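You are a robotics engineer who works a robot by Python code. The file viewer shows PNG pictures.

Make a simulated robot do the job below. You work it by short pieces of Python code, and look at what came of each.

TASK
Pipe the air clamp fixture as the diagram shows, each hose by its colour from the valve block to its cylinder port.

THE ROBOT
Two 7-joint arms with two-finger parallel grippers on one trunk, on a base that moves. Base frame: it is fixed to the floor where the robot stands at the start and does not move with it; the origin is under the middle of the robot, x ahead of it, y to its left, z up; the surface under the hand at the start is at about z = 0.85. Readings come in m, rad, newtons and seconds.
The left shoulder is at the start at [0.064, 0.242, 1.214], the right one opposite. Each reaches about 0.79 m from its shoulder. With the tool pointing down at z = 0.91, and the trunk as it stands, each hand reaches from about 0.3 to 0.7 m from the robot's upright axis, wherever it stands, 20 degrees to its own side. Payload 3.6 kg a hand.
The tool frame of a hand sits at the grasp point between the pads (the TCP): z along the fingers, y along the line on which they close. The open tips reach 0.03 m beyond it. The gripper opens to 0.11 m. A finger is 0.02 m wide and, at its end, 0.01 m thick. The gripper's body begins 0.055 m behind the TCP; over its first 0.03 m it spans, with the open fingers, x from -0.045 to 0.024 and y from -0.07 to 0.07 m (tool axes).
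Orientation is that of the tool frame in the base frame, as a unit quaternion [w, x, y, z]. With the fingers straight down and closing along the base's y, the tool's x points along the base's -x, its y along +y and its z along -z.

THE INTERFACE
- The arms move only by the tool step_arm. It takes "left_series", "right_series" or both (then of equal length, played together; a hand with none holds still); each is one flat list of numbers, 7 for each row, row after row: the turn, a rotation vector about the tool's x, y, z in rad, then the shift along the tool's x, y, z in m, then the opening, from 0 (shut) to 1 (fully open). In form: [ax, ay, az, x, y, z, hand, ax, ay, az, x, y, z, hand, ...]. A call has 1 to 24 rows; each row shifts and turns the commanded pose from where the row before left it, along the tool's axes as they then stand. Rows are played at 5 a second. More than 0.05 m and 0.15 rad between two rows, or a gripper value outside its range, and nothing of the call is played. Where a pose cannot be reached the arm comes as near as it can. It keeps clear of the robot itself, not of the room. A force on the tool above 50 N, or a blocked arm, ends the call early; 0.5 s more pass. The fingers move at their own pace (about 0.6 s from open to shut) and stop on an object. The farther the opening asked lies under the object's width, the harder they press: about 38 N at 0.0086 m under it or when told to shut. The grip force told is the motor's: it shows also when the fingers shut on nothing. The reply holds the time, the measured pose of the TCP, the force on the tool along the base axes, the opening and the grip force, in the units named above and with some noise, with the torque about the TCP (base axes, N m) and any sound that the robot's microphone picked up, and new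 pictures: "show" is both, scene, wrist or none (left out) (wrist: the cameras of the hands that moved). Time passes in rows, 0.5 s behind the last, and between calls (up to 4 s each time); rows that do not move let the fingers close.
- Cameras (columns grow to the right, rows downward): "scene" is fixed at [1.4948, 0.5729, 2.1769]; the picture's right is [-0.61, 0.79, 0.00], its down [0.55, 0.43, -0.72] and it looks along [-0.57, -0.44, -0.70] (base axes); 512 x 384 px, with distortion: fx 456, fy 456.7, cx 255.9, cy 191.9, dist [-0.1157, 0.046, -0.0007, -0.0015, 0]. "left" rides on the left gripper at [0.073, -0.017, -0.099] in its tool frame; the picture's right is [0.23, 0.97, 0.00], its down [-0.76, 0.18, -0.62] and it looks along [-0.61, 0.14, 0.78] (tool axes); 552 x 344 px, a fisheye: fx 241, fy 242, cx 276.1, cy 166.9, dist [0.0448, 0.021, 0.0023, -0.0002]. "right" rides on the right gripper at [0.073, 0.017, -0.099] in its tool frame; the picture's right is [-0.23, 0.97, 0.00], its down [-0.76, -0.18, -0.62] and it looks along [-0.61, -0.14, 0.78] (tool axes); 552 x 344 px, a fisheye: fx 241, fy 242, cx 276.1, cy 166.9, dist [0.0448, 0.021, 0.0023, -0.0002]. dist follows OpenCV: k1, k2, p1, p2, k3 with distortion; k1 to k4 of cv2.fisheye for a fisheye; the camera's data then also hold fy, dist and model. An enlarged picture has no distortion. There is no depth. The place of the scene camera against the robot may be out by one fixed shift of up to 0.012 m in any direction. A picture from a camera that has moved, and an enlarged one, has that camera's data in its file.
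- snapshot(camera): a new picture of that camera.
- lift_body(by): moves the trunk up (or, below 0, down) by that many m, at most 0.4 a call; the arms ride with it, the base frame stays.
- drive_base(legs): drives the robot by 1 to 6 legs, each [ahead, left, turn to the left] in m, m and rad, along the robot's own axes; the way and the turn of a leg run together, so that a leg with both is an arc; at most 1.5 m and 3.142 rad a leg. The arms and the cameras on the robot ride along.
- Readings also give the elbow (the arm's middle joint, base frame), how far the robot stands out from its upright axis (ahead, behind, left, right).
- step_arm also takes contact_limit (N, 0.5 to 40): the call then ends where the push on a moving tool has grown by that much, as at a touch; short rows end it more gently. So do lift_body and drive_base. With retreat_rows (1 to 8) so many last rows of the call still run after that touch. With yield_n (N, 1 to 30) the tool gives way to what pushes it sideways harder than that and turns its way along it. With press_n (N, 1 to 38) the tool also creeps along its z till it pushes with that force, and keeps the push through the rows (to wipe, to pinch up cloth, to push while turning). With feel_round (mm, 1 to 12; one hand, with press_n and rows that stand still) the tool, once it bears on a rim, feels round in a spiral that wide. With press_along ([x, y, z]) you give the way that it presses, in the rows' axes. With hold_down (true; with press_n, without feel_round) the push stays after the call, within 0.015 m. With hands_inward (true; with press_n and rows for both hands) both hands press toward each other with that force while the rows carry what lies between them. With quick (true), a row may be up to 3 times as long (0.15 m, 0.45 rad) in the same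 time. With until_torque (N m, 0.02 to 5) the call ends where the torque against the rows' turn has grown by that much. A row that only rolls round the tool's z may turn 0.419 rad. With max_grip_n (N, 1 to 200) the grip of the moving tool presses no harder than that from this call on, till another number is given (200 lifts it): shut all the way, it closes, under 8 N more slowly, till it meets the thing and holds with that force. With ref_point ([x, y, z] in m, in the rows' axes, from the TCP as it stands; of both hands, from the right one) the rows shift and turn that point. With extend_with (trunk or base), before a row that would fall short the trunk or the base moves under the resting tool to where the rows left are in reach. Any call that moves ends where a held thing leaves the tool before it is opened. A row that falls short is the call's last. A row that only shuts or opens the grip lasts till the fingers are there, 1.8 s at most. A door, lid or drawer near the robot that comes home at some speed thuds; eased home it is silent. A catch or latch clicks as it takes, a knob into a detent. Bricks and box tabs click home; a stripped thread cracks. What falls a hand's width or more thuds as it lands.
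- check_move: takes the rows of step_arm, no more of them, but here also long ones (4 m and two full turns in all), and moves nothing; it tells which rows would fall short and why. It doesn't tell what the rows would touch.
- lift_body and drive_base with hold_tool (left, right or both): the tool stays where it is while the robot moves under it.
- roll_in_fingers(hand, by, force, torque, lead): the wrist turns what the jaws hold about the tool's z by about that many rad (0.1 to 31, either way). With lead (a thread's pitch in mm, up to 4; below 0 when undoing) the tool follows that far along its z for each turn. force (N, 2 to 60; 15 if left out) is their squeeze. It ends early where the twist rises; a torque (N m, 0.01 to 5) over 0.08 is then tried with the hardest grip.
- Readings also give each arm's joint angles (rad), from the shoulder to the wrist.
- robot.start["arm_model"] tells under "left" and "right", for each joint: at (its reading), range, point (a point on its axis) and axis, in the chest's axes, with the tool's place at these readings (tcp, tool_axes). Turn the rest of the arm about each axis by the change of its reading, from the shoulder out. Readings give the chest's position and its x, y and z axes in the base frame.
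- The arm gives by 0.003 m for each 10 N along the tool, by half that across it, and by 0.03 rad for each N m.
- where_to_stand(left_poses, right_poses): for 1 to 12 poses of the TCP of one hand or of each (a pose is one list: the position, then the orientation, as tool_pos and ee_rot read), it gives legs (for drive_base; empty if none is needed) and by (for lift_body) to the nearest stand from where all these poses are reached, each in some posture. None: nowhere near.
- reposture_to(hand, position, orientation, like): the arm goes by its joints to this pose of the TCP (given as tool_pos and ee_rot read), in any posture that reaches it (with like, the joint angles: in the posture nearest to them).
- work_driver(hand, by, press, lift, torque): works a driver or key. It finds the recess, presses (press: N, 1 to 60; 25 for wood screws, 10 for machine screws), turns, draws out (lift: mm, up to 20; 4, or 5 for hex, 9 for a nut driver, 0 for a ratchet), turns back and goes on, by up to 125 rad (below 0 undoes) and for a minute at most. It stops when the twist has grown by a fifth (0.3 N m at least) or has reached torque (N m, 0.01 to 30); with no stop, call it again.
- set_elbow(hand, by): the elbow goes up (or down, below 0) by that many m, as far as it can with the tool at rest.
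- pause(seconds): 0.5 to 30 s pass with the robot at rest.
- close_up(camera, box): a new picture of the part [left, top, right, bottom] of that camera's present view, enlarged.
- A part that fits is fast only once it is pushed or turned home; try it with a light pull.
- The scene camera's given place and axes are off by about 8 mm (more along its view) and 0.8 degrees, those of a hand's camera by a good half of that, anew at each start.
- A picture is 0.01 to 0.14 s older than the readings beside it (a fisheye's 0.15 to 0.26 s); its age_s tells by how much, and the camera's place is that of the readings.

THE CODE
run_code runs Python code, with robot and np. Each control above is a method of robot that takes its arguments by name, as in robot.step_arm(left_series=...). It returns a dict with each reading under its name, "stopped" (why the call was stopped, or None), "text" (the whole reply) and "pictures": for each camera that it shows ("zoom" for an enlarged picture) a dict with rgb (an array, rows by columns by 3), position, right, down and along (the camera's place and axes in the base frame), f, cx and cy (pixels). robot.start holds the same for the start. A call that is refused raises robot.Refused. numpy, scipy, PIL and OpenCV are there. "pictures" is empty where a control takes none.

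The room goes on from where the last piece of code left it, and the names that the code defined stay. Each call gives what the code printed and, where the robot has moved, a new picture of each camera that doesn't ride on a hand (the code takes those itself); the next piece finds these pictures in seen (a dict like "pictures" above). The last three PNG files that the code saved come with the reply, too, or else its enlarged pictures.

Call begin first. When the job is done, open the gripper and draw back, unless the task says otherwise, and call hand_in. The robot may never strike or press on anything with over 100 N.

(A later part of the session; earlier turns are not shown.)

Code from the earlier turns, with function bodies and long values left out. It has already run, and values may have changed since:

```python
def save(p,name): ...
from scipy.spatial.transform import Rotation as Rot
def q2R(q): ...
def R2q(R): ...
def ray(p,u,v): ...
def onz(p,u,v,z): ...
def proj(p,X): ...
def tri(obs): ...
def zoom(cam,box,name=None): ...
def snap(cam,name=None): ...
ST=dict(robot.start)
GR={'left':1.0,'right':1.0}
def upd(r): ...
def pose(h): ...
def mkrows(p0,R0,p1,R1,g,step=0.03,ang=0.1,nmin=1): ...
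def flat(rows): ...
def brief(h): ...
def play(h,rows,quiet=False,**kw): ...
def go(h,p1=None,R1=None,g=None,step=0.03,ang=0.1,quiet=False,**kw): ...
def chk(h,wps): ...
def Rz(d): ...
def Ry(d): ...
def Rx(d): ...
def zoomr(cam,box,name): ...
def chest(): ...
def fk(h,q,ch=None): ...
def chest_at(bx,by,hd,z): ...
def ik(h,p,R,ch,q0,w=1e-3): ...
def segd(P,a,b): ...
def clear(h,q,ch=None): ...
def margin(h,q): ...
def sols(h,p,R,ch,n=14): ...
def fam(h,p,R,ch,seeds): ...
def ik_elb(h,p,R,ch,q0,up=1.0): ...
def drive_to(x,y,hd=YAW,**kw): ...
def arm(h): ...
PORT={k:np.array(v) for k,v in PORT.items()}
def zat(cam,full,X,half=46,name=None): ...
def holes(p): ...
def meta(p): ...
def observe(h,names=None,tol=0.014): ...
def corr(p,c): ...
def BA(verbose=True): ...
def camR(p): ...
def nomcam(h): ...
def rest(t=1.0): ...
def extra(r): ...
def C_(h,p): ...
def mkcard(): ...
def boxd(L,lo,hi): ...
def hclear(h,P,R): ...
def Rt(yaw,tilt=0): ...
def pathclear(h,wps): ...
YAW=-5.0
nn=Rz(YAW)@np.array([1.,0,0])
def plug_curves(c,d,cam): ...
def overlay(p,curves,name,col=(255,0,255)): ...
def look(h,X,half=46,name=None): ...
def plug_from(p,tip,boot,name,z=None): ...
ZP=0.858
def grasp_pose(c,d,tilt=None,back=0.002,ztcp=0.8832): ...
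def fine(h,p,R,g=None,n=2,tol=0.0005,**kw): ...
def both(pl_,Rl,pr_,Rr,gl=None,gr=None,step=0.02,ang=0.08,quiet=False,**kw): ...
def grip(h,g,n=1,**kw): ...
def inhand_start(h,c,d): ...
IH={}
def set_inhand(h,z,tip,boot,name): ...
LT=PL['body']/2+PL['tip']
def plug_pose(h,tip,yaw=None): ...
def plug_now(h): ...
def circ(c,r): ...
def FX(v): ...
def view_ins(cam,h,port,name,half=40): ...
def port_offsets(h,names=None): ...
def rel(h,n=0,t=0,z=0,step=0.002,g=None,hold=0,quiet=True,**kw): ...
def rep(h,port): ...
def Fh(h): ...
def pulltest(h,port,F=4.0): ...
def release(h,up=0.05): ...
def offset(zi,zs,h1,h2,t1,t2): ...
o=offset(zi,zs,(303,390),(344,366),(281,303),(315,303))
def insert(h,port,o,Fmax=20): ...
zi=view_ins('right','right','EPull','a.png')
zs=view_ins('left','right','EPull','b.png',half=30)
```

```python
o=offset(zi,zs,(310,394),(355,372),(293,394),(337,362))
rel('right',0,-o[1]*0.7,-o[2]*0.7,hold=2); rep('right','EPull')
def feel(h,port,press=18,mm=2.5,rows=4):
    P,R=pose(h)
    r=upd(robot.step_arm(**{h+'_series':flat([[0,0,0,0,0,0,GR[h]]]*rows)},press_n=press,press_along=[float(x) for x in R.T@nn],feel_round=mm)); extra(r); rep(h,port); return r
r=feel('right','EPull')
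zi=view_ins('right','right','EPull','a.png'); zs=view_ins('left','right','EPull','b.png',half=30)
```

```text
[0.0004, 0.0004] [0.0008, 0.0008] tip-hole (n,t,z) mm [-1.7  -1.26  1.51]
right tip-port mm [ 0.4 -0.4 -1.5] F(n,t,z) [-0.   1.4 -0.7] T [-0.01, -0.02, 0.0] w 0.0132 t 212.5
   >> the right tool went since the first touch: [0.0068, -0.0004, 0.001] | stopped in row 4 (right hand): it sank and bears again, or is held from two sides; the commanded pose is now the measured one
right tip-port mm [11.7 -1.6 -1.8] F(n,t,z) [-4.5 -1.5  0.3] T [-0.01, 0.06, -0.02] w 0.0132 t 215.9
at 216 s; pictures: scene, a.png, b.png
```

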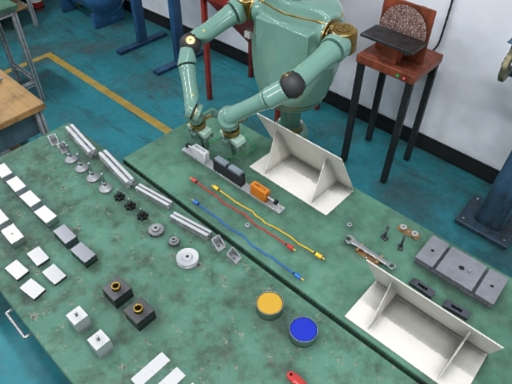

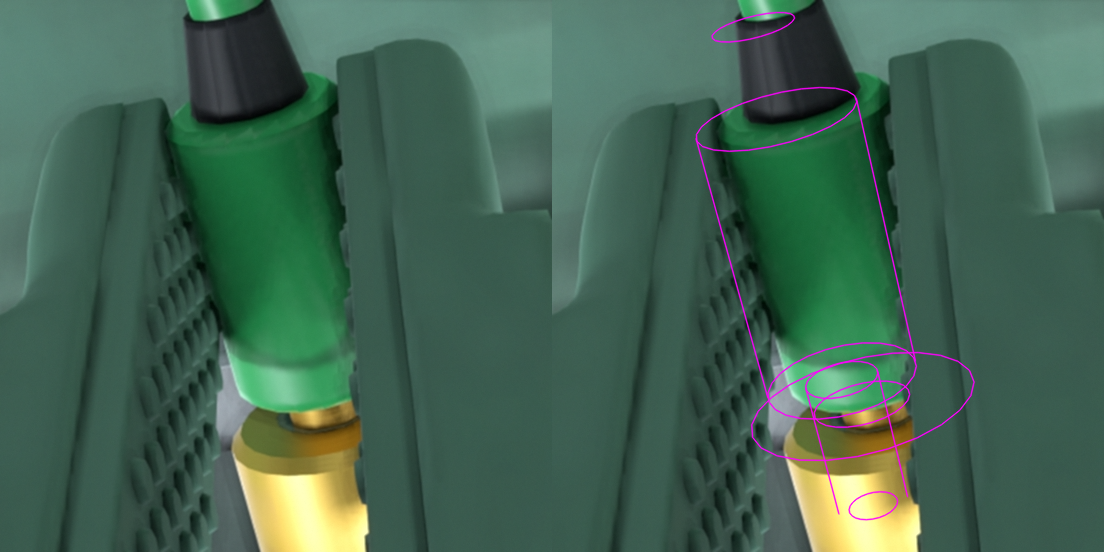

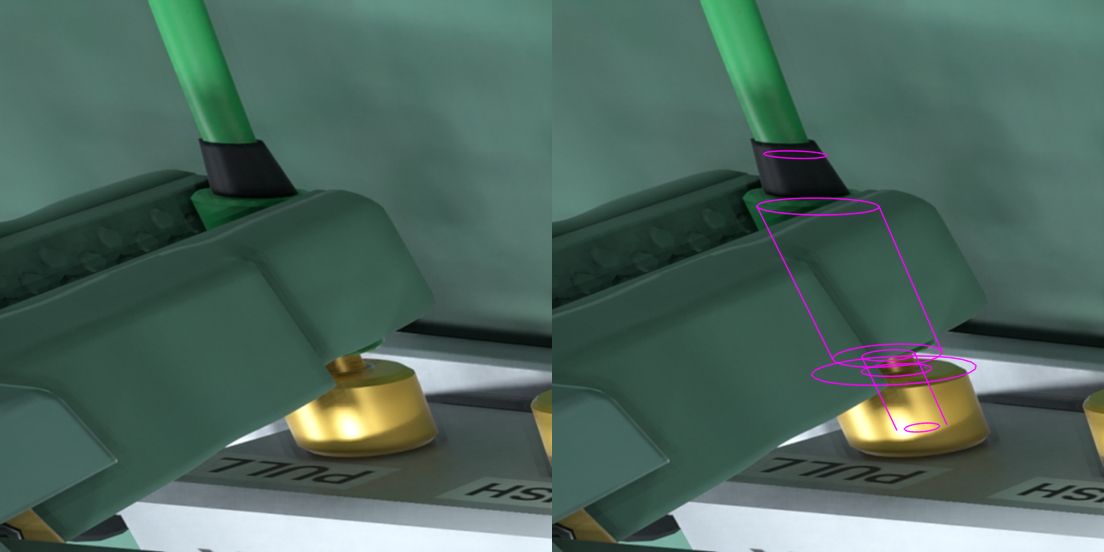

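```python
def home(h,port,Fmax=26):
    snapd=False
    for i in range(16):
        f=Fh(h); ct=float(np.clip(f[1]*0.00012,-0.0005,0.0005)) if abs(f[1])>1.5 else 0; cz=float(np.clip(f[2]*0.00012,-0.0005,0.0005)) if abs(f[2])>1.5 else 0
        r=rel(h,0.002,ct,cz,step=0.0011,hold=2,contact_limit=14); rep(h,port)
        if 'snap' in r['text'] or 'click' in r['text']: snapd=True
        f=Fh(h)
        if f[0]<-Fmax or (snapd and f[0]<-16): break
    print('snap' if snapd else 'NO SNAP'); return snapd
ok=home('right','EPull')
if ok: pulltest('right','EPull')
zi=view_ins('right','right','EPull','a.png'); zs=view_ins('left','right','EPull','b.png',half=30)
```

```text
right tip-port mm [11.7 -1.6 -1.9] F(n,t,z) [-7.7 -1.7  2.7] T [-0.03, 0.05, -0.06] w 0.0132 t 216.8
right tip-port mm [11.7 -1.6 -1.9] F(n,t,z) [-11.8  -2.6   4. ] T [-0.04, 0.18, -0.02] w 0.0132 t 217.8
right tip-port mm [11.7 -1.7 -1.9] F(n,t,z) [-15.3  -0.8   3.2] T [-0.04, 0.32, -0.01] w 0.0132 t 218.8
right tip-port mm [11.8 -1.3 -2.7] F(n,t,z) [-17.5  -1.5   1.7] T [-0.02, 0.34, -0.02] w 0.0132 t 219.8
right tip-port mm [13.5 -2.  -2.6] F(n,t,z) [-17.4  -1.9   1.1] T [-0.06, 0.33, -0.04] w 0.0132 t 220.8
   >> heard: snap
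right tip-port mm [15.  -1.2 -0.9] F(n,t,z) [-19.3  -1.8   1.7] T [-0.02, 0.35, -0.03] w 0.0132 t 221.8
snap
right tip-port mm [14.9 -1.2 -1. ] F(n,t,z) [-17.    0.6  -0.3] T [0.02, 0.23, 0.02] w 0.0132 t 222.9
right tip-port mm [14.9 -1.3 -0.9] F(n,t,z) [-9.2 -0.4  0.1] T [-0.02, 0.13, 0.02] w 0.0132 t 224.0
right tip-port mm [14.9 -1.2 -0.9] F(n,t,z) [-8.7  0.  -1.8] T [0.02, 0.14, -0.03] w 0.0132 t 225.1
right tip-port mm [15.  -1.1 -0.8] F(n,t,z) [-2.8  0.4 -1.6] T [-0.01, 0.09, 0.01] w 0.0132 t 226.2
right tip-port mm [15.  -1.3 -0.9] F(n,t,z) [-1.4  0.5 -1.4] T [0.02, 0.04, 0.0] w 0.0132 t 227.1
right tip-port mm [15.  -1.2 -0.8] F(n,t,z) [0.3 2.2 0.1] T [0.04, -0.07, 0.0] w 0.0132 t 228.0
right tip-port mm [15.2 -2.3 -2.2] F(n,t,z) [3.1 2.3 0.3] T [0.08, -0.15, 0.07] w 0.0132 t 228.9
right tip-port mm [15.2 -2.3 -2.2] F(n,t,z) [3.2 1.7 0.5] T [0.06, -0.12, 0.05] w 0.0132 t 229.8
right tip-port mm [15.1 -2.3 -2.2] F(n,t,z) [ 6.9  1.8 -2.7] T [0.08, -0.19, 0.06] w 0.0132 t 230.7
at 231 s; pictures: scene, a.png, b.png
```

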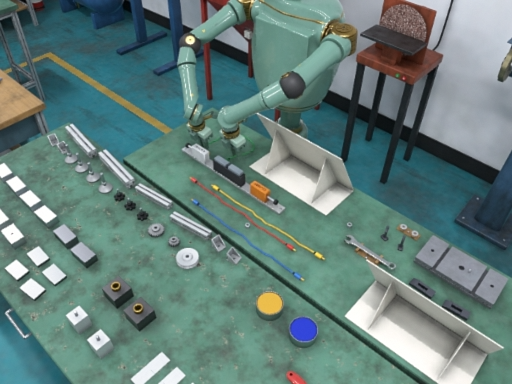

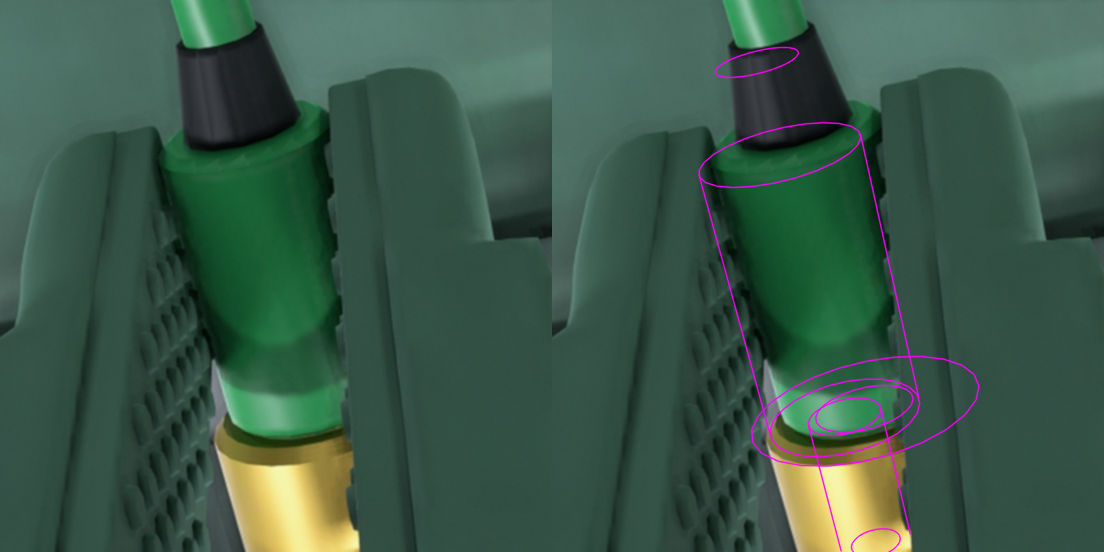

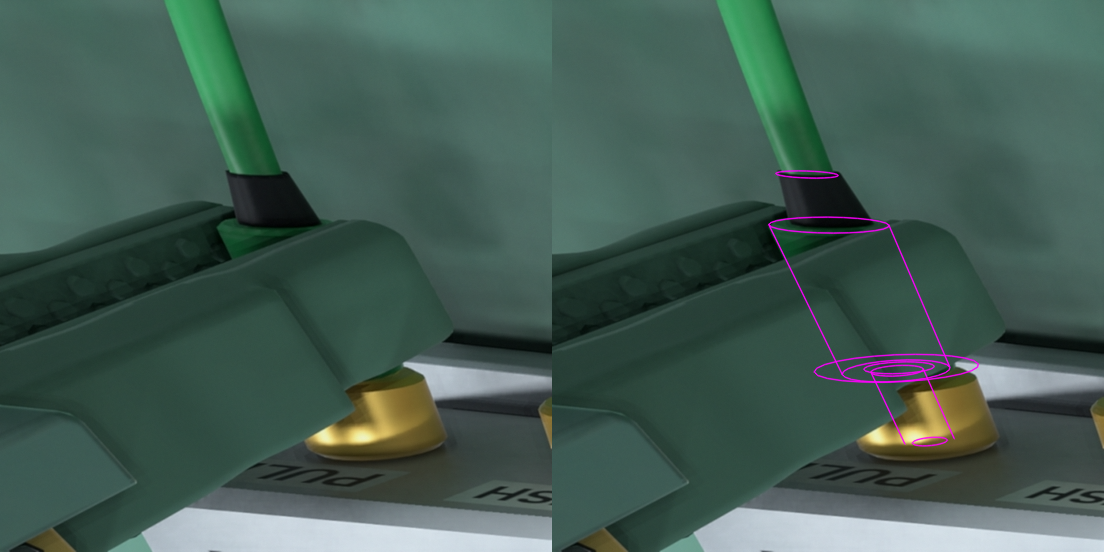

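```python
rel('right',0.001,hold=1)
release('right')
W=[([0.42,-0.30,1.04],Rt(10,10)),([0.47,-0.15,1.15],Rt(60,10))]; print(pathclear('left',W))
for p,R in W: go('left',p,R,quiet=True)
arm('left')
go('right',[0.33,-0.55,1.06],Rt(YAW,20),g=1.0); rest(0.5); snap('right','a.png')
go('right',[0.44,-0.66,1.15],Rt(-70,10),g=0.4); arm('right')
zoom('scene',[165,70,325,210],'c.png')
```

```text
F after open [-0.1  0.2 -0.7] 0.0276
right pos [ 0.3726 -0.5648  0.9668] z [-0.224  0.014 -0.974] y [ 0.092  0.996 -0.006] F [-0.2, -0.5, 0.6] T [-0.01, 0.01, 0.02] w 0.0276 gf 0.0 stop None t 235.6
(0.021, 'cam', array([ 0.38 , -0.368,  0.975]))
   left q [ 1.833  0.77  -2.133  1.482 -1.557  1.384 -1.85 ] elb [0.261, 0.0355, 1.4383] clr 0.231
right pos [ 0.3293 -0.5503  1.0597] z [-0.342  0.027 -0.939] y [ 0.089  0.996 -0.004] F [-0.1, -0.2, 0.4] T [0.01, 0.0, 0.02] w 0.11 gf 0.1 stop None t 240.3
right pos [ 0.4411 -0.6598  1.1499] z [-0.056  0.163 -0.985] y [0.94  0.341 0.003] F [-0.5, 0.7, 0.0] T [-0.01, -0.01, -0.02] w 0.0433 gf 0.0 stop None t 243.6
   right q [ 1.754  0.681 -2.023  1.415 -1.618  1.431 -1.799] elb [0.2063, -0.8206, 1.4231] clr 0.388
at 244 s; pictures: scene, a.png, c.png
```

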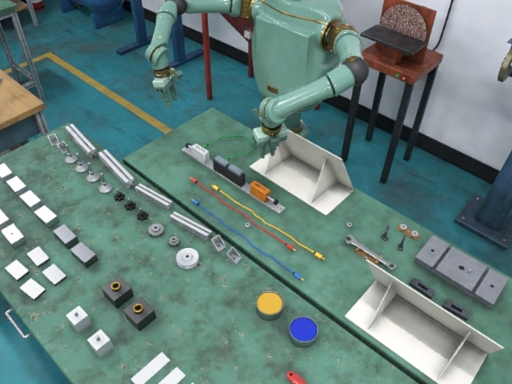

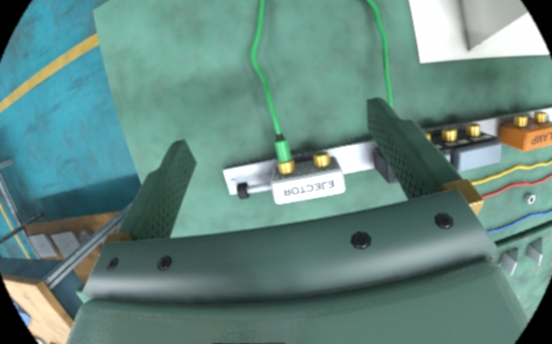

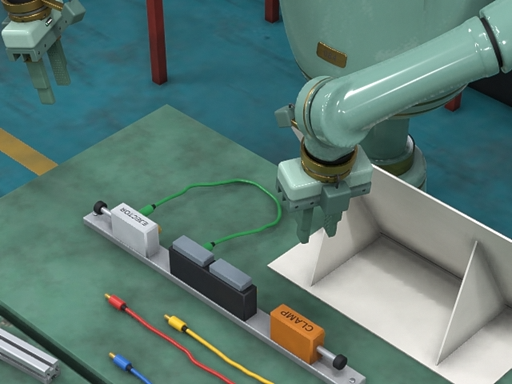

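```python
drive_to(-0.02,-0.12,-5.0); brief('left'); brief('right')
r=upd(robot.lift_body(by=-0.08)); extra(r); print(chest()[0]); arm('left'); arm('right')
yl=np.array([0.54,0.145,ZP]); yr=np.array([0.505,-0.385,ZP])
both(yl+[0,0,0.12],Rt(85,10),yr+[0,0,0.13],Rt(-95,10),gl=0.4,gr=0.4); rest(); arm('left'); arm('right')
zr=look('right',yr,46,'a.png'); zl=look('left',yl,46,'b.png'); snap('right','c.png')
```

```text
base [-0.0137, -0.1152, -0.092] None
left pos [0.4986 0.1153 1.1508] z [-0.091 -0.155 -0.984] y [-0.858  0.513 -0.001] F [0.6, 0.1, -0.5] T [-0.04, -0.01, 0.03] w 0.0275 gf 0.0 stop None t 245.6
right pos [ 0.4629 -0.3988  1.1513] z [-0.058  0.163 -0.985] y [ 0.944  0.329 -0.001] F [-0.2, 0.9, 0.5] T [-0.03, 0.02, -0.03] w 0.0433 gf 0.0 stop None t 245.6
[ 0.0021 -0.1168  1.3191]
   left q [ 1.689  0.855 -1.852  1.541 -1.799  1.548 -1.834] elb [0.2902, 0.3159, 1.3225] clr 0.213
   right q [ 1.676  0.745 -1.838  1.478 -1.791  1.539 -1.778] elb [0.2252, -0.5728, 1.322] clr 0.214
left pos [0.5384 0.1478 0.9789] z [-0.012 -0.167 -0.986] y [-0.996  0.088 -0.003] F [-0.7, 0.5, 0.4] T [0.0, -0.02, -0.01] w 0.0447 gf 0.1 stop None t 249.4
right pos [ 0.5078 -0.3859  0.9851] z [ 0.012  0.17  -0.985] y [ 0.996 -0.088 -0.003] F [0.0, -0.2, -0.3] T [-0.01, -0.01, 0.01] w 0.0433 gf 0.0 stop None t 249.4
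   left q [ 1.457  0.796 -1.801  1.257 -1.785  1.326 -1.524] elb [0.2992, 0.2977, 1.271] clr 0.232
   right q [ 1.468  0.572 -1.787  1.183 -1.81   1.356 -1.396] elb [0.2544, -0.5339, 1.2681] clr 0.191
at 250 s; pictures: scene, a.png, b.png, c.png
```

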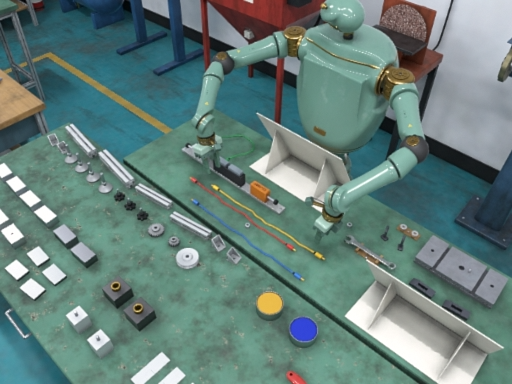

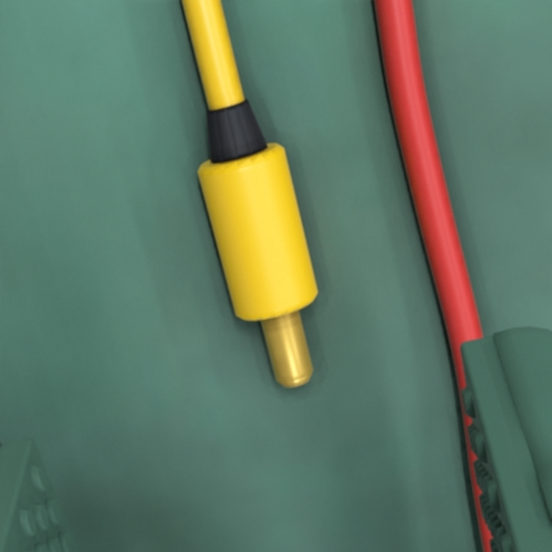

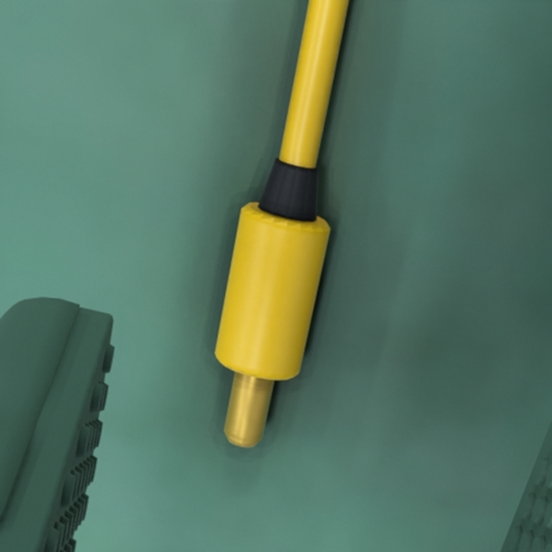

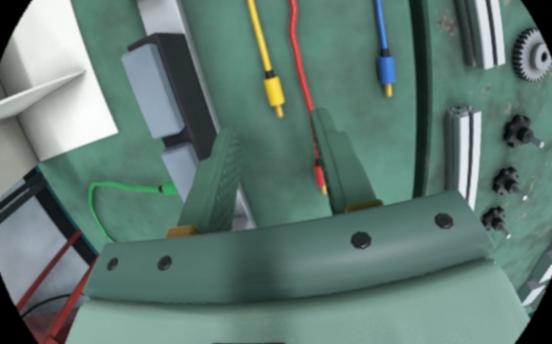

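```python
cr,dr=plug_from(zr,(296,381),(227,103),'a.png'); cl,dl=plug_from(zl,(243,440),(297,164),'b.png')
print('red gap',onz(zr,415,200,0.854)-cr)
Pr,Rr_=grasp_pose(cr,dr); Pl,Rl_=grasp_pose(cl,dl); print(Pr,Pl)
both(Pl+[0,0,0.022],Rl_,Pr+[0,0,0.022],Rr_,gl=0.27,gr=0.23,step=0.012); rest(0.5)
fine('left',Pl+[0,0,0.018],Rl_,n=1); fine('right',Pr+[0,0,0.018],Rr_,n=1); arm('left'); arm('right')
def chkplug(h,c,d,name):
    z=C_(h,zoom(h,[205,50,345,190])); P,R=pose(h)
    fing=[[P+R@[x,s*ST[h+'_gripper_width']/2,0.03]-[0,0,P[2]-0.8832] for x in(-0.01,0.01)] for s in(1,-1)]
    overlay(z,plug_curves(c,d,z['position'])+fing,name); return z
zr=chkplug('right',cr,dr,'a.png'); zl=chkplug('left',cl,dl,'b.png')
```

```text
centre [ 0.5055 -0.3736  0.858 ] yaw -94.1 len 0.0481
centre [0.5415 0.1442 0.858 ] yaw 86.3 len 0.0473
red gap [ 0.0268 -0.004  -0.004 ]
[ 0.5053 -0.376   0.8832] [0.5417 0.1466 0.8832]
left pos [0.5422 0.1451 0.9048] z [-0.013 -0.176 -0.984] y [-0.998  0.063  0.002] F [0.7, 0.1, 0.8] T [-0.03, 0.01, -0.02] w 0.0293 gf 0.1 stop None t 252.4
right pos [ 0.5047 -0.3736  0.9061] z [ 0.013  0.173 -0.985] y [ 0.997 -0.074  0.001] F [-0.4, 0.2, 0.0] T [0.01, 0.03, -0.01] w 0.026 gf 0.2 stop None t 252.4
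left pos [0.5406 0.1466 0.8996] z [-0.014 -0.174 -0.985] y [-0.998  0.063  0.003] F [1.1, -0.9, 0.4] T [0.0, 0.01, -0.02] w 0.0293 gf 0.2 stop None t 254.0
right pos [ 0.5055 -0.378   0.9002] z [ 0.013  0.173 -0.985] y [ 0.997 -0.074  0.001] F [0.0, -0.2, 0.3] T [0.01, 0.01, -0.01] w 0.026 gf 0.0 stop None t 255.1
   left q [ 1.279  0.681 -1.768  1.028 -1.733  1.192 -1.578] elb [0.3046, 0.2723, 1.224] clr 0.202
   right q [ 1.292  0.466 -1.773  0.986 -1.796  1.21  -1.449] elb [0.2567, -0.4991, 1.2162] clr 0.144
at 255 s; pictures: scene, a.png, b.png
```

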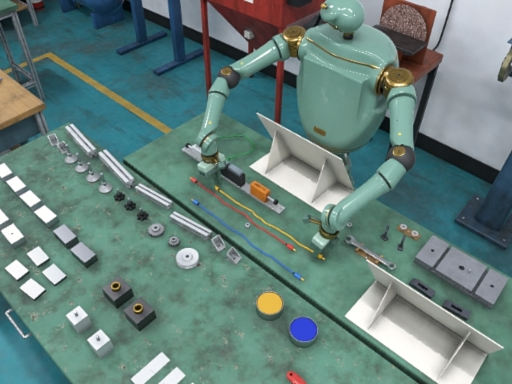

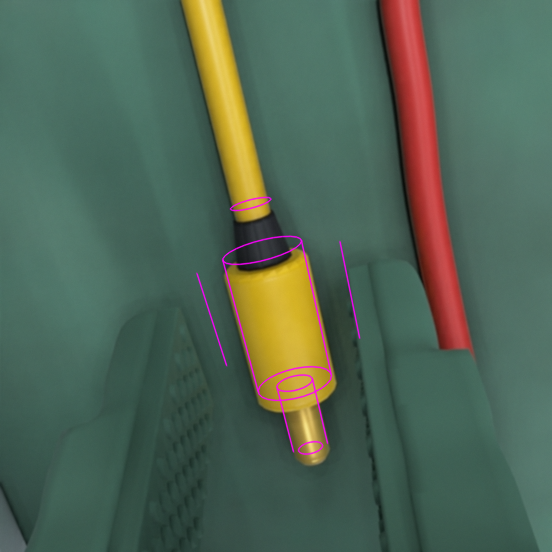

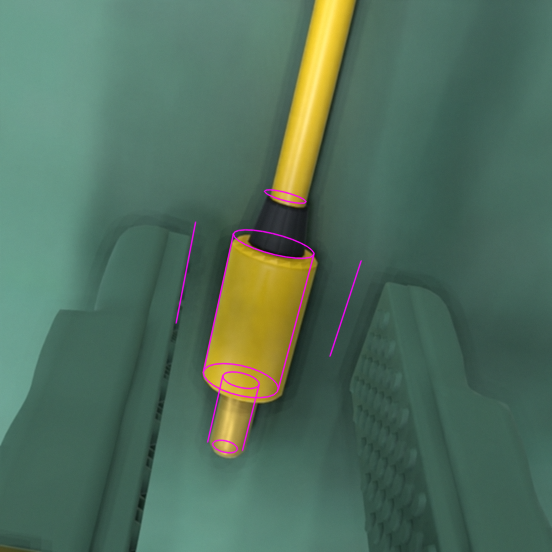

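```python
def down_and_grip(h):
    P,R=pose(h); r=rel(h,0,0,0.8830-P[2],step=0.003,contact_limit=4); rest(0.5); brief(h)
    P,R=pose(h)
    if P[2]>0.8846 and not r['stopped']: r=rel(h,0,0,0.8830-P[2],step=0.001,contact_limit=4); rest(0.5); brief(h)
    if r['stopped'] and pose(h)[0][2]>0.885: print('stopped high'); return False
    grip(h,0.0,3,max_grip_n=40,quiet=True); rest(0.5); brief(h); return True
down_and_grip('left'); down_and_grip('right')
zr=C_('right',zoom('right',[215,70,335,190],'a.png')); zl=C_('left',zoom('left',[215,70,335,190],'b.png'))
```

```text
left pos [0.542  0.1465 0.8835] z [-0.014 -0.174 -0.985] y [-0.998  0.063  0.003] F [-0.1, -0.3, -0.2] T [-0.01, 0.01, 0.0] w 0.0293 gf 0.0 stop None t 257.2
left pos [0.5425 0.1452 0.8825] z [-0.015 -0.174 -0.985] y [-0.997  0.074  0.002] F [-0.2, 1.2, 0.1] T [0.01, 0.01, -0.01] w 0.0131 gf 37.7 stop None t 258.7
right pos [ 0.5053 -0.3783  0.8844] z [ 0.013  0.173 -0.985] y [ 0.997 -0.074  0.001] F [-0.3, -0.8, 0.1] T [0.0, 0.02, 0.04] w 0.026 gf 0.1 stop None t 260.8
right pos [ 0.5049 -0.3775  0.884 ] z [ 0.013  0.173 -0.985] y [ 0.997 -0.074  0.001] F [0.1, 0.0, -0.5] T [0.03, -0.03, -0.02] w 0.0135 gf 38.2 stop None t 262.3
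at 262 s; pictures: scene, a.png, b.png
```

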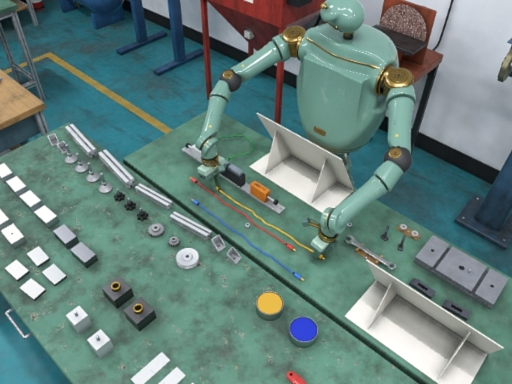

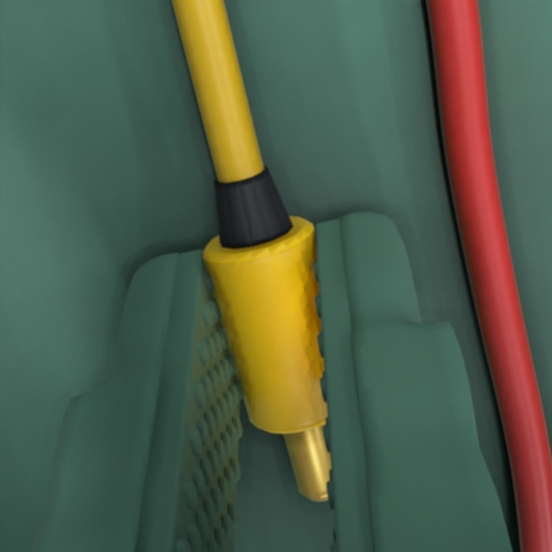

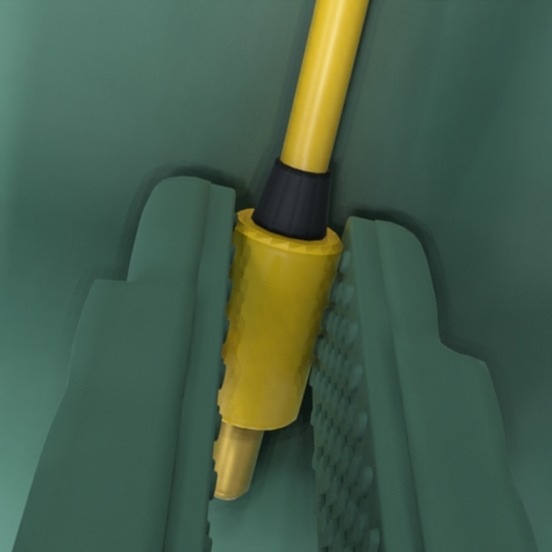

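```python
for h,z in(('right',zr),('left',zl)):
    P,R=pose(h); s=snap(h); print(R.T@(s['position']-P),Rot.from_matrix(R@nomcam(h)[1]@camR(s).T).as_rotvec())
def set_inhand(h,z,tip,boot,name):
    c,d=plug_from(z,tip,boot,name); P,R=pose(h); ci=R.T@(c-P); di=R.T@d; print(h,'in hand c',ci,'d',di)
    ci[1]=0; di[1]=0; di/=np.linalg.norm(di); IH[h]=(ci,di)
set_inhand('right',zr,(317,492),(241,178),'a.png'); set_inhand('left',zl,(229,489),(305,168),'b.png')
Pl,_=pose('left'); Pr,_=pose('right')
both(Pl+[0,-0.012,0.06],None,Pr+[0,0.012,0.06],None,step=0.012,quiet=True)
both(Pl+[0,-0.02,0.17],None,Pr+[0,0.02,0.17],None,step=0.02); arm('left'); arm('right')
rest(0.5); zoom('scene',[185,100,365,280],'c.png')
```

```text
[ 0.0739  0.0177 -0.1001] [ 0.0008  0.0009 -0.0038]
[ 0.0729 -0.0167 -0.0992] [ 0.0003 -0.0018 -0.002 ]
centre [ 0.5048 -0.3751  0.858 ] yaw -94.6 len 0.0480
right in hand c [-0.0021 -0.0003  0.026 ] d [-0.9848 -0.0065 -0.1734]
centre [0.5413 0.1456 0.858 ] yaw 86.7 len 0.0475
left in hand c [-0.0046  0.0012  0.0241] d [-0.9845  0.0164 -0.1748]
left pos [0.5436 0.1243 1.0519] z [-0.015 -0.174 -0.985] y [-0.997  0.074  0.002] F [-0.1, 0.0, -0.4] T [0.03, -0.01, -0.02] w 0.0131 gf 37.9 stop None t 265.6
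right pos [ 0.5074 -0.3571  1.0534] z [ 0.013  0.173 -0.985] y [ 0.997 -0.074  0.001] F [1.1, 0.5, -0.6] T [0.02, 0.02, 0.01] w 0.0135 gf 37.9 stop None t 265.6
   left q [ 1.604  0.803 -1.791  1.351 -1.805  1.478 -1.471] elb [0.3007, 0.3008, 1.3047] clr 0.248
   right q [ 1.6    0.574 -1.782  1.302 -1.813  1.468 -1.335] elb [0.2595, -0.5328, 1.3056] clr 0.218
at 266 s; pictures: scene, a.png, b.png, c.png
```

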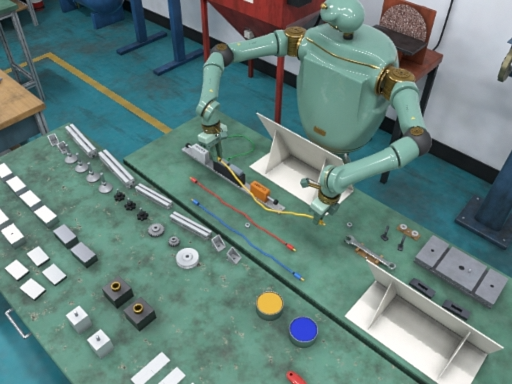

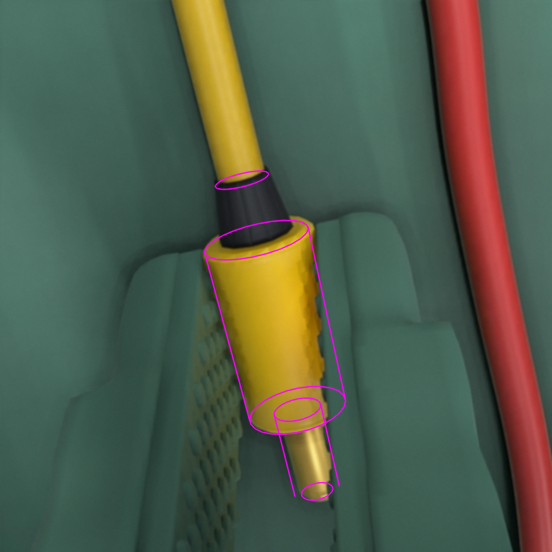

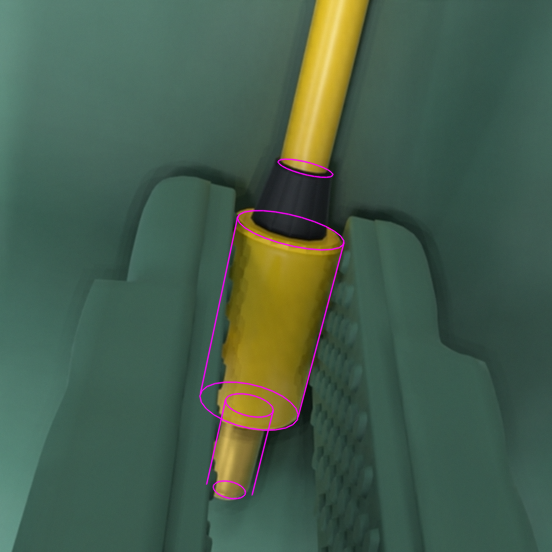

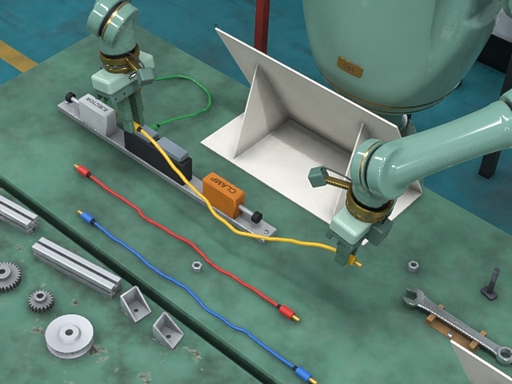

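```python
r=upd(robot.lift_body(by=0.075)); extra(r); print(chest()[0])
drive_to(-0.03,-0.21,-5.0); brief('left'); brief('right')
WL=[([0.47,0.0,1.07],Rt(50,10)),([0.43,-0.04,1.02],Rt(15,10))]; WR=[([0.44,-0.38,1.07],Rt(-60,10)),([0.41,-0.30,1.02],Rt(-25,10))]
print(pathclear('left',WL),pathclear('right',WR))
both(*WL[0],*WR[0]); arm('left'); arm('right'); rest(0.5); zoom('scene',[185,80,365,260],'a.png')
```

```text
[-0.0063 -0.1164  1.3909]
base [-0.0256, -0.207, -0.087] None
left pos [0.5278 0.0321 1.1285] z [-0.014 -0.172 -0.985] y [-0.998  0.066  0.003] F [1.1, -0.3, -0.2] T [0.04, 0.0, 0.04] w 0.0131 gf 37.8 stop None t 269.4
right pos [ 0.4949 -0.448   1.128 ] z [ 0.01   0.176 -0.984] y [ 0.998 -0.065 -0.002] F [-0.6, -1.1, -0.9] T [0.0, 0.02, -0.03] w 0.0135 gf 38.1 stop None t 269.4
(0.051, 'cam', array([ 0.43, -0.04,  1.02])) (0.056, 'cam', array([ 0.41, -0.3 ,  1.02]))
left pos [0.4686 0.0006 1.0695] z [-0.112 -0.136 -0.984] y [-0.766  0.643 -0.001] F [0.4, -0.8, 0.5] T [0.04, 0.0, -0.01] w 0.0131 gf 37.5 stop None t 272.2
right pos [ 0.4418 -0.3782  1.0676] z [-0.083  0.152 -0.985] y [0.867 0.498 0.004] F [-0.3, 0.1, -0.8] T [0.0, 0.0, -0.02] w 0.0135 gf 38.8 stop None t 272.2
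   left q [ 1.47   0.763 -1.806  1.454 -1.859  1.454 -1.948] elb [0.2804, 0.2009, 1.3519] clr 0.182
   right q [ 1.494  0.463 -1.848  1.386 -1.826  1.396 -1.7  ] elb [0.2552, -0.591, 1.3536] clr 0.192
at 273 s; pictures: scene, a.png
```

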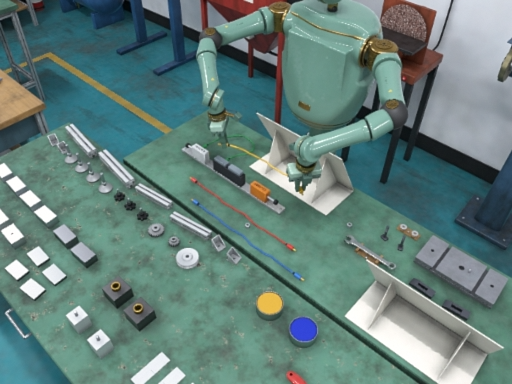

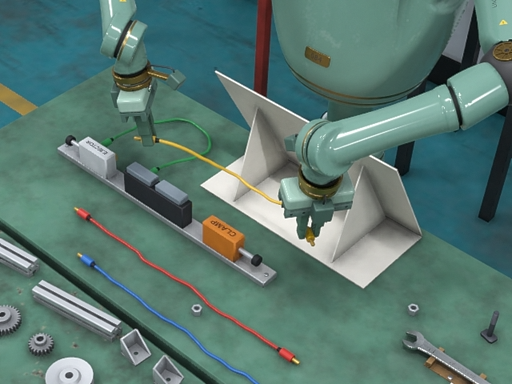

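```python
both([0.455,-0.045,1.02],Rt(20,10),[0.43,-0.29,1.02],Rt(-30,10)); arm('left'); arm('right'); rest(0.5); zoom('scene',[205,90,365,240],'a.png')
WL=[([0.42,-0.06,0.975],Rt(12,10))]; WR=[([0.385,-0.30,0.965],Rt(-15,10))]
print(pathclear('left',WL),pathclear('right',WR))
both(*WL[0],*WR[0],step=0.012); arm('left'); arm('right'); rest(0.5); zoom('scene',[205,90,365,240],'b.png'); snap('right','c.png')
```

```text
left pos [ 0.4561 -0.0443  1.0201] z [-0.164 -0.055 -0.985] y [-0.344  0.939  0.004] F [-1.3, 0.2, -0.4] T [0.03, -0.01, -0.01] w 0.0131 gf 37.8 stop None t 274.5
right pos [ 0.4277 -0.2909  1.0239] z [-0.151  0.084 -0.985] y [ 0.498  0.867 -0.003] F [0.4, 0.2, 0.3] T [-0.02, 0.0, 0.01] w 0.0135 gf 38.0 stop None t 274.5
   left q [ 1.41   0.583 -1.881  1.36  -1.874  1.417 -2.358] elb [0.305, 0.1526, 1.3299] clr 0.170
   right q [ 1.419  0.169 -1.913  1.178 -1.808  1.401 -2.138] elb [0.2791, -0.5085, 1.3255] clr 0.168
(0.039, 'cam', array([ 0.42 , -0.06 ,  0.975])) (0.028, 'cam', array([ 0.385, -0.3  ,  0.965]))
left pos [ 0.4202 -0.0615  0.975 ] z [-0.168 -0.038 -0.985] y [-0.21   0.978 -0.002] F [0.1, 0.4, -0.9] T [0.02, 0.0, 0.0] w 0.0131 gf 37.3 stop None t 276.8
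right pos [ 0.3832 -0.2997  0.9638] z [-0.169  0.042 -0.985] y [ 0.253  0.968 -0.002] F [0.5, -0.2, -0.6] T [0.0, -0.01, -0.01] w 0.0135 gf 37.9 stop None t 276.8
   left q [ 1.332  0.557 -1.916  1.415 -1.934  1.326 -2.351] elb [0.3017, 0.1488, 1.3097] clr 0.136
   right q [ 1.335  0.187 -1.993  1.258 -1.869  1.302 -2.271] elb [0.2699, -0.5086, 1.2951] clr 0.133
at 277 s; pictures: scene, a.png, b.png, c.png
```

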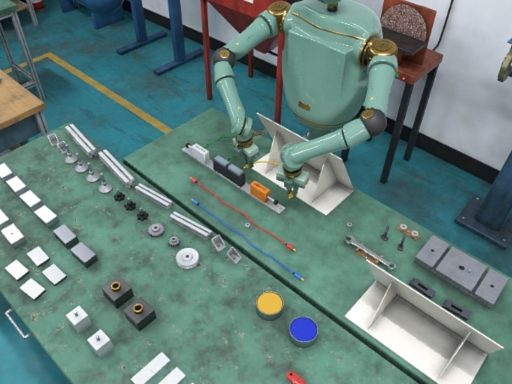

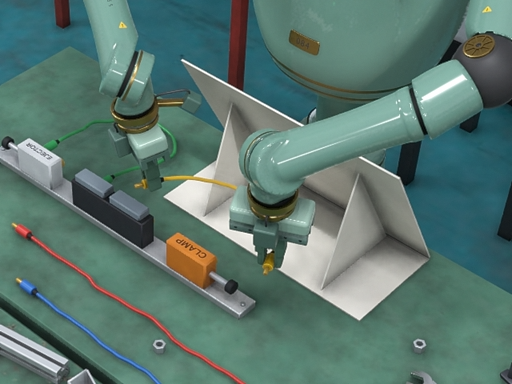

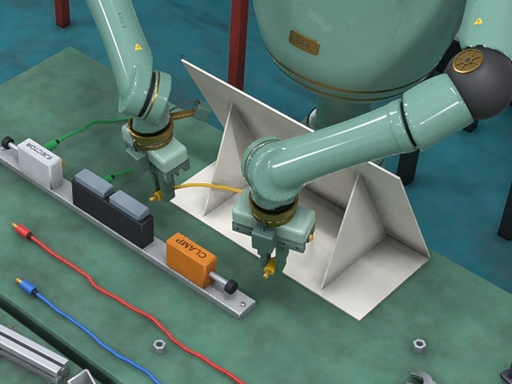

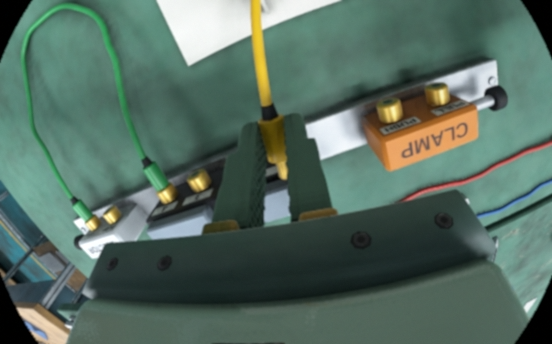

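```python
P,R=plug_pose('right',PORT['V1']-0.009*nn); print(P)
WR=[(P+[0.003,0,0.028],R),(P,R)]; WL=[([0.395,-0.10,0.955],Rt(0,10))]
print(pathclear('left',WL),pathclear('right',WR))
both(*WL[0],*WR[0],step=0.01); rest(0.5); arm('left'); arm('right')
fine('right',P,R,n=1,contact_limit=5); arm('right'); rest(0.5); rep('right','V1')
zi=view_ins('right','right','V1','a.png'); zs=view_ins('left','right','V1','b.png',half=30); zoom('scene',[205,90,365,240],'c.png')
```

```text
[ 0.3659 -0.3084  0.919 ]
(0.023, 'cam', array([ 0.395, -0.1  ,  0.955])) (0.02, 'cam', array([ 0.37 , -0.308,  0.949]))
left pos [ 0.3927 -0.0985  0.9559] z [-0.175  0.002 -0.985] y [0.004 1.    0.002] F [0.3, -0.2, -0.5] T [0.02, -0.06, -0.01] w 0.0131 gf 38.1 stop None t 278.8
right pos [ 0.369  -0.3084  0.9459] z [-0.167  0.02  -0.986] y [0.093 0.996 0.004] F [0.2, 0.3, -1.0] T [-0.02, 0.01, -0.02] w 0.0135 gf 38.4 stop None t 278.8
   left q [ 1.306  0.457 -1.96   1.438 -1.981  1.306 -2.41 ] elb [0.3086, 0.1165, 1.2962] clr 0.116
   right q [ 1.316  0.199 -2.033  1.297 -1.897  1.262 -2.372] elb [0.2685, -0.5156, 1.2948] clr 0.115
right pos [ 0.3651 -0.309   0.9207] z [-0.177  0.012 -0.984] y [ 0.086  0.996 -0.004] F [1.0, 0.3, 0.0] T [0.03, -0.02, -0.02] w 0.0135 gf 37.7 stop None t 281.7
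   right q [ 1.26   0.171 -2.044  1.215 -1.892  1.236 -2.41 ] elb [0.262, -0.5063, 1.2757] clr 0.100
right tip-port mm [-10.   -0.7   1.6] F(n,t,z) [0.1 0.8 0.1] T [0.02, -0.01, -0.03] w 0.0135 t 282.2
at 282 s; pictures: scene, a.png, b.png, c.png
```

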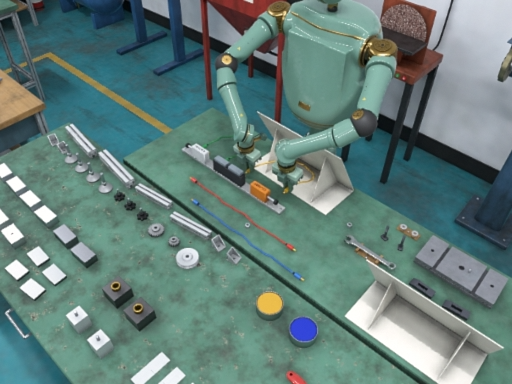

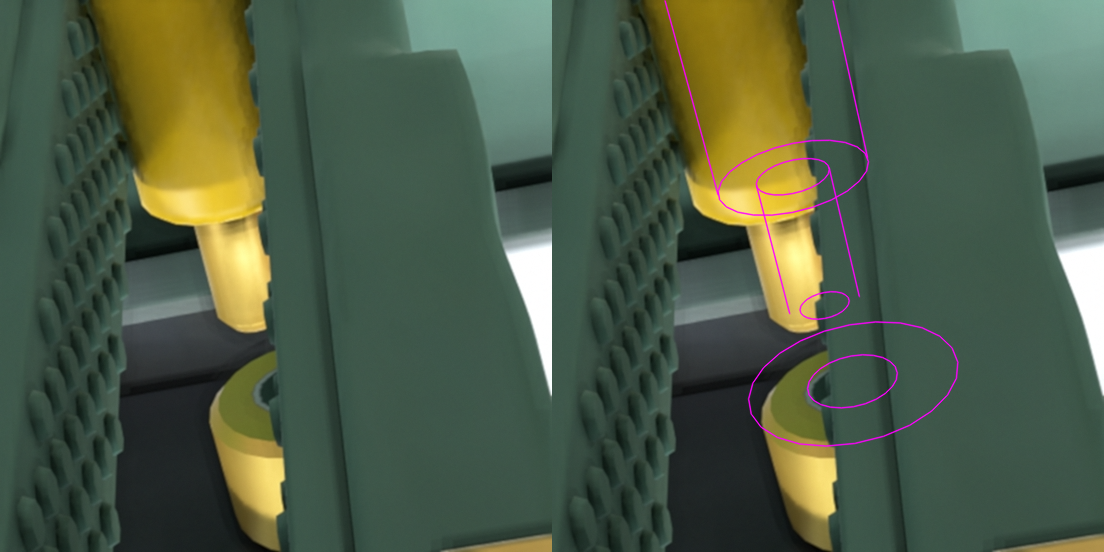

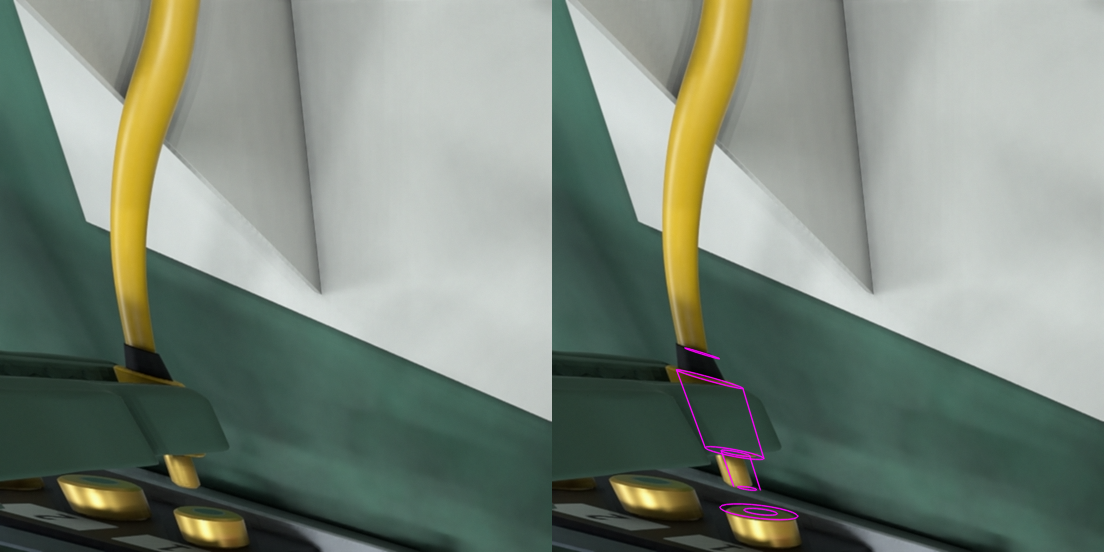

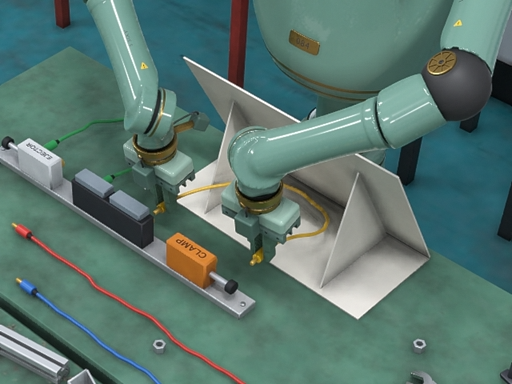

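```python
o=offset(zi,zs,(299,384),(209,514),(248,318),(186,485))
rel('right',-o[0]-0.003,-o[1],-o[2],hold=3); rest(0.5); rep('right','V1')
zi=view_ins('right','right','V1','a.png'); zs=view_ins('left','right','V1','b.png',half=20)
```

```text
[0.0003, 0.0003] [0.0004, 0.0004] tip-hole (n,t,z) mm [-11.13  -2.75   2.96]
right tip-port mm [ 0.3  2.5 -1.4] F(n,t,z) [-0.5  0.1 -0.4] T [0.0, 0.0, 0.0] w 0.0135 t 285.4
at 285 s; pictures: scene, a.png, b.png
```

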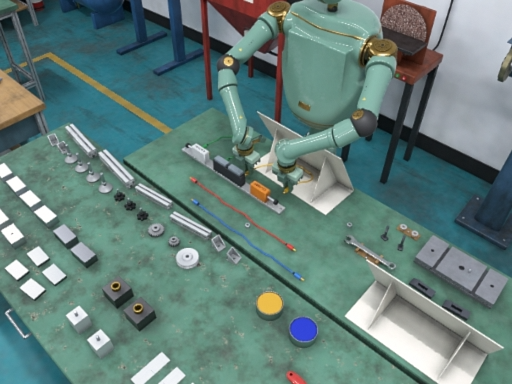

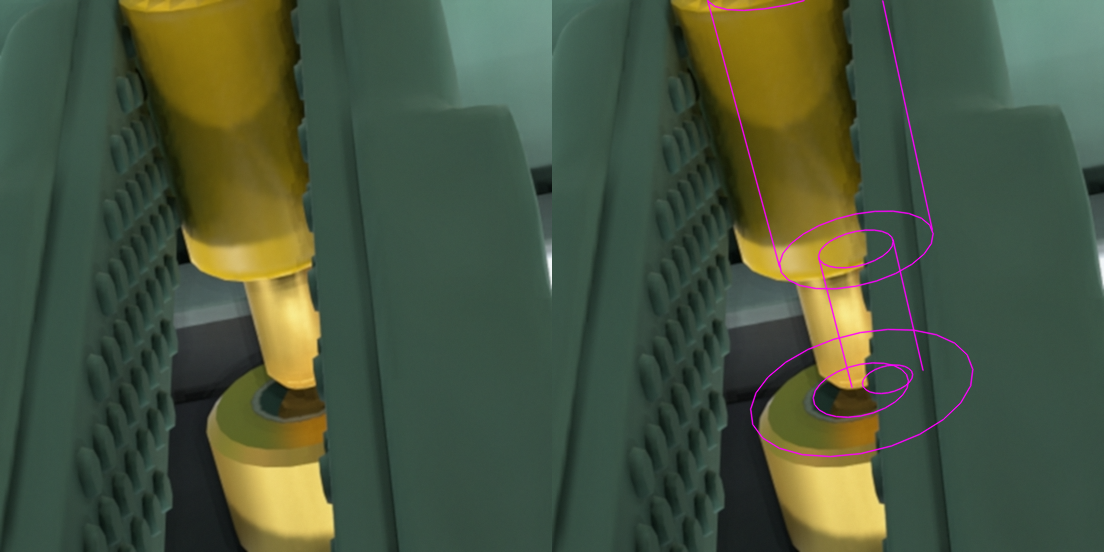

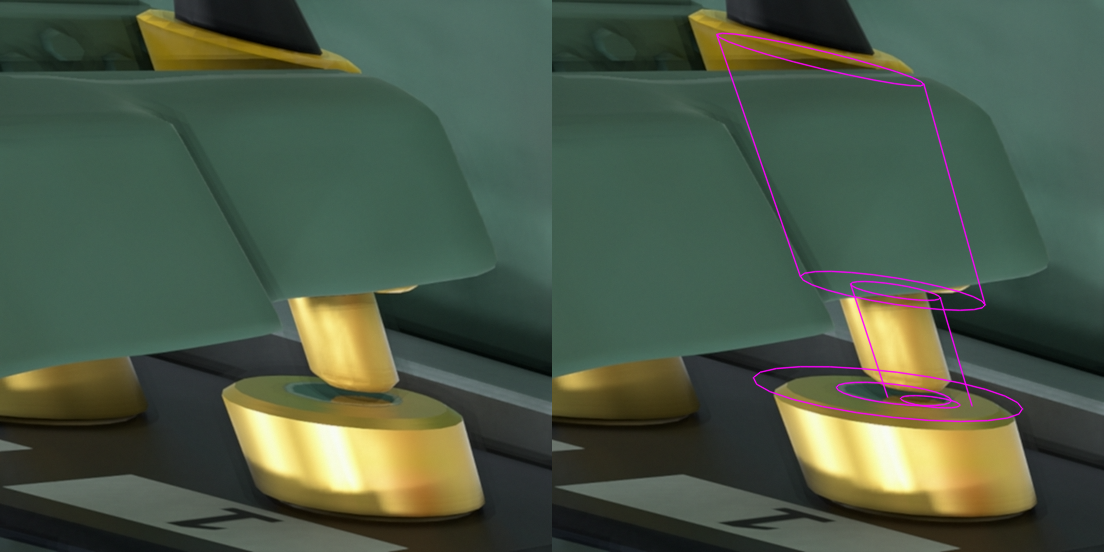

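```python
o=offset(zi,zs,(298,392),(344,394),(297,374),(358,385))
rel('right',0,-o[1]*0.7,-o[2]*0.7,hold=2); rep('right','V1')
r=feel('right','V1',press=18)
zi=view_ins('right','right','V1','a.png'); zs=view_ins('left','right','V1','b.png',half=20)
```

```text
[0.0001, 0.0001] [0.0002, 0.0002] tip-hole (n,t,z) mm [-1.05  0.12 -1.68]
right tip-port mm [0.1 2.  0.7] F(n,t,z) [ 0.2 -0.7 -0.1] T [0.01, -0.01, -0.02] w 0.0135 t 286.1
   >> the right tool went since the first touch: [0.0079, -0.0008, 0.0018] | stopped in row 4 (right hand): it sank and bears again, or is held from two sides; the commanded pose is now the measured one
right tip-port mm [11.2  0.6 -0.5] F(n,t,z) [-4.6 -1.   0.3] T [0.01, 0.02, -0.04] w 0.0135 t 290.2
at 290 s; pictures: scene, a.png, b.png
```

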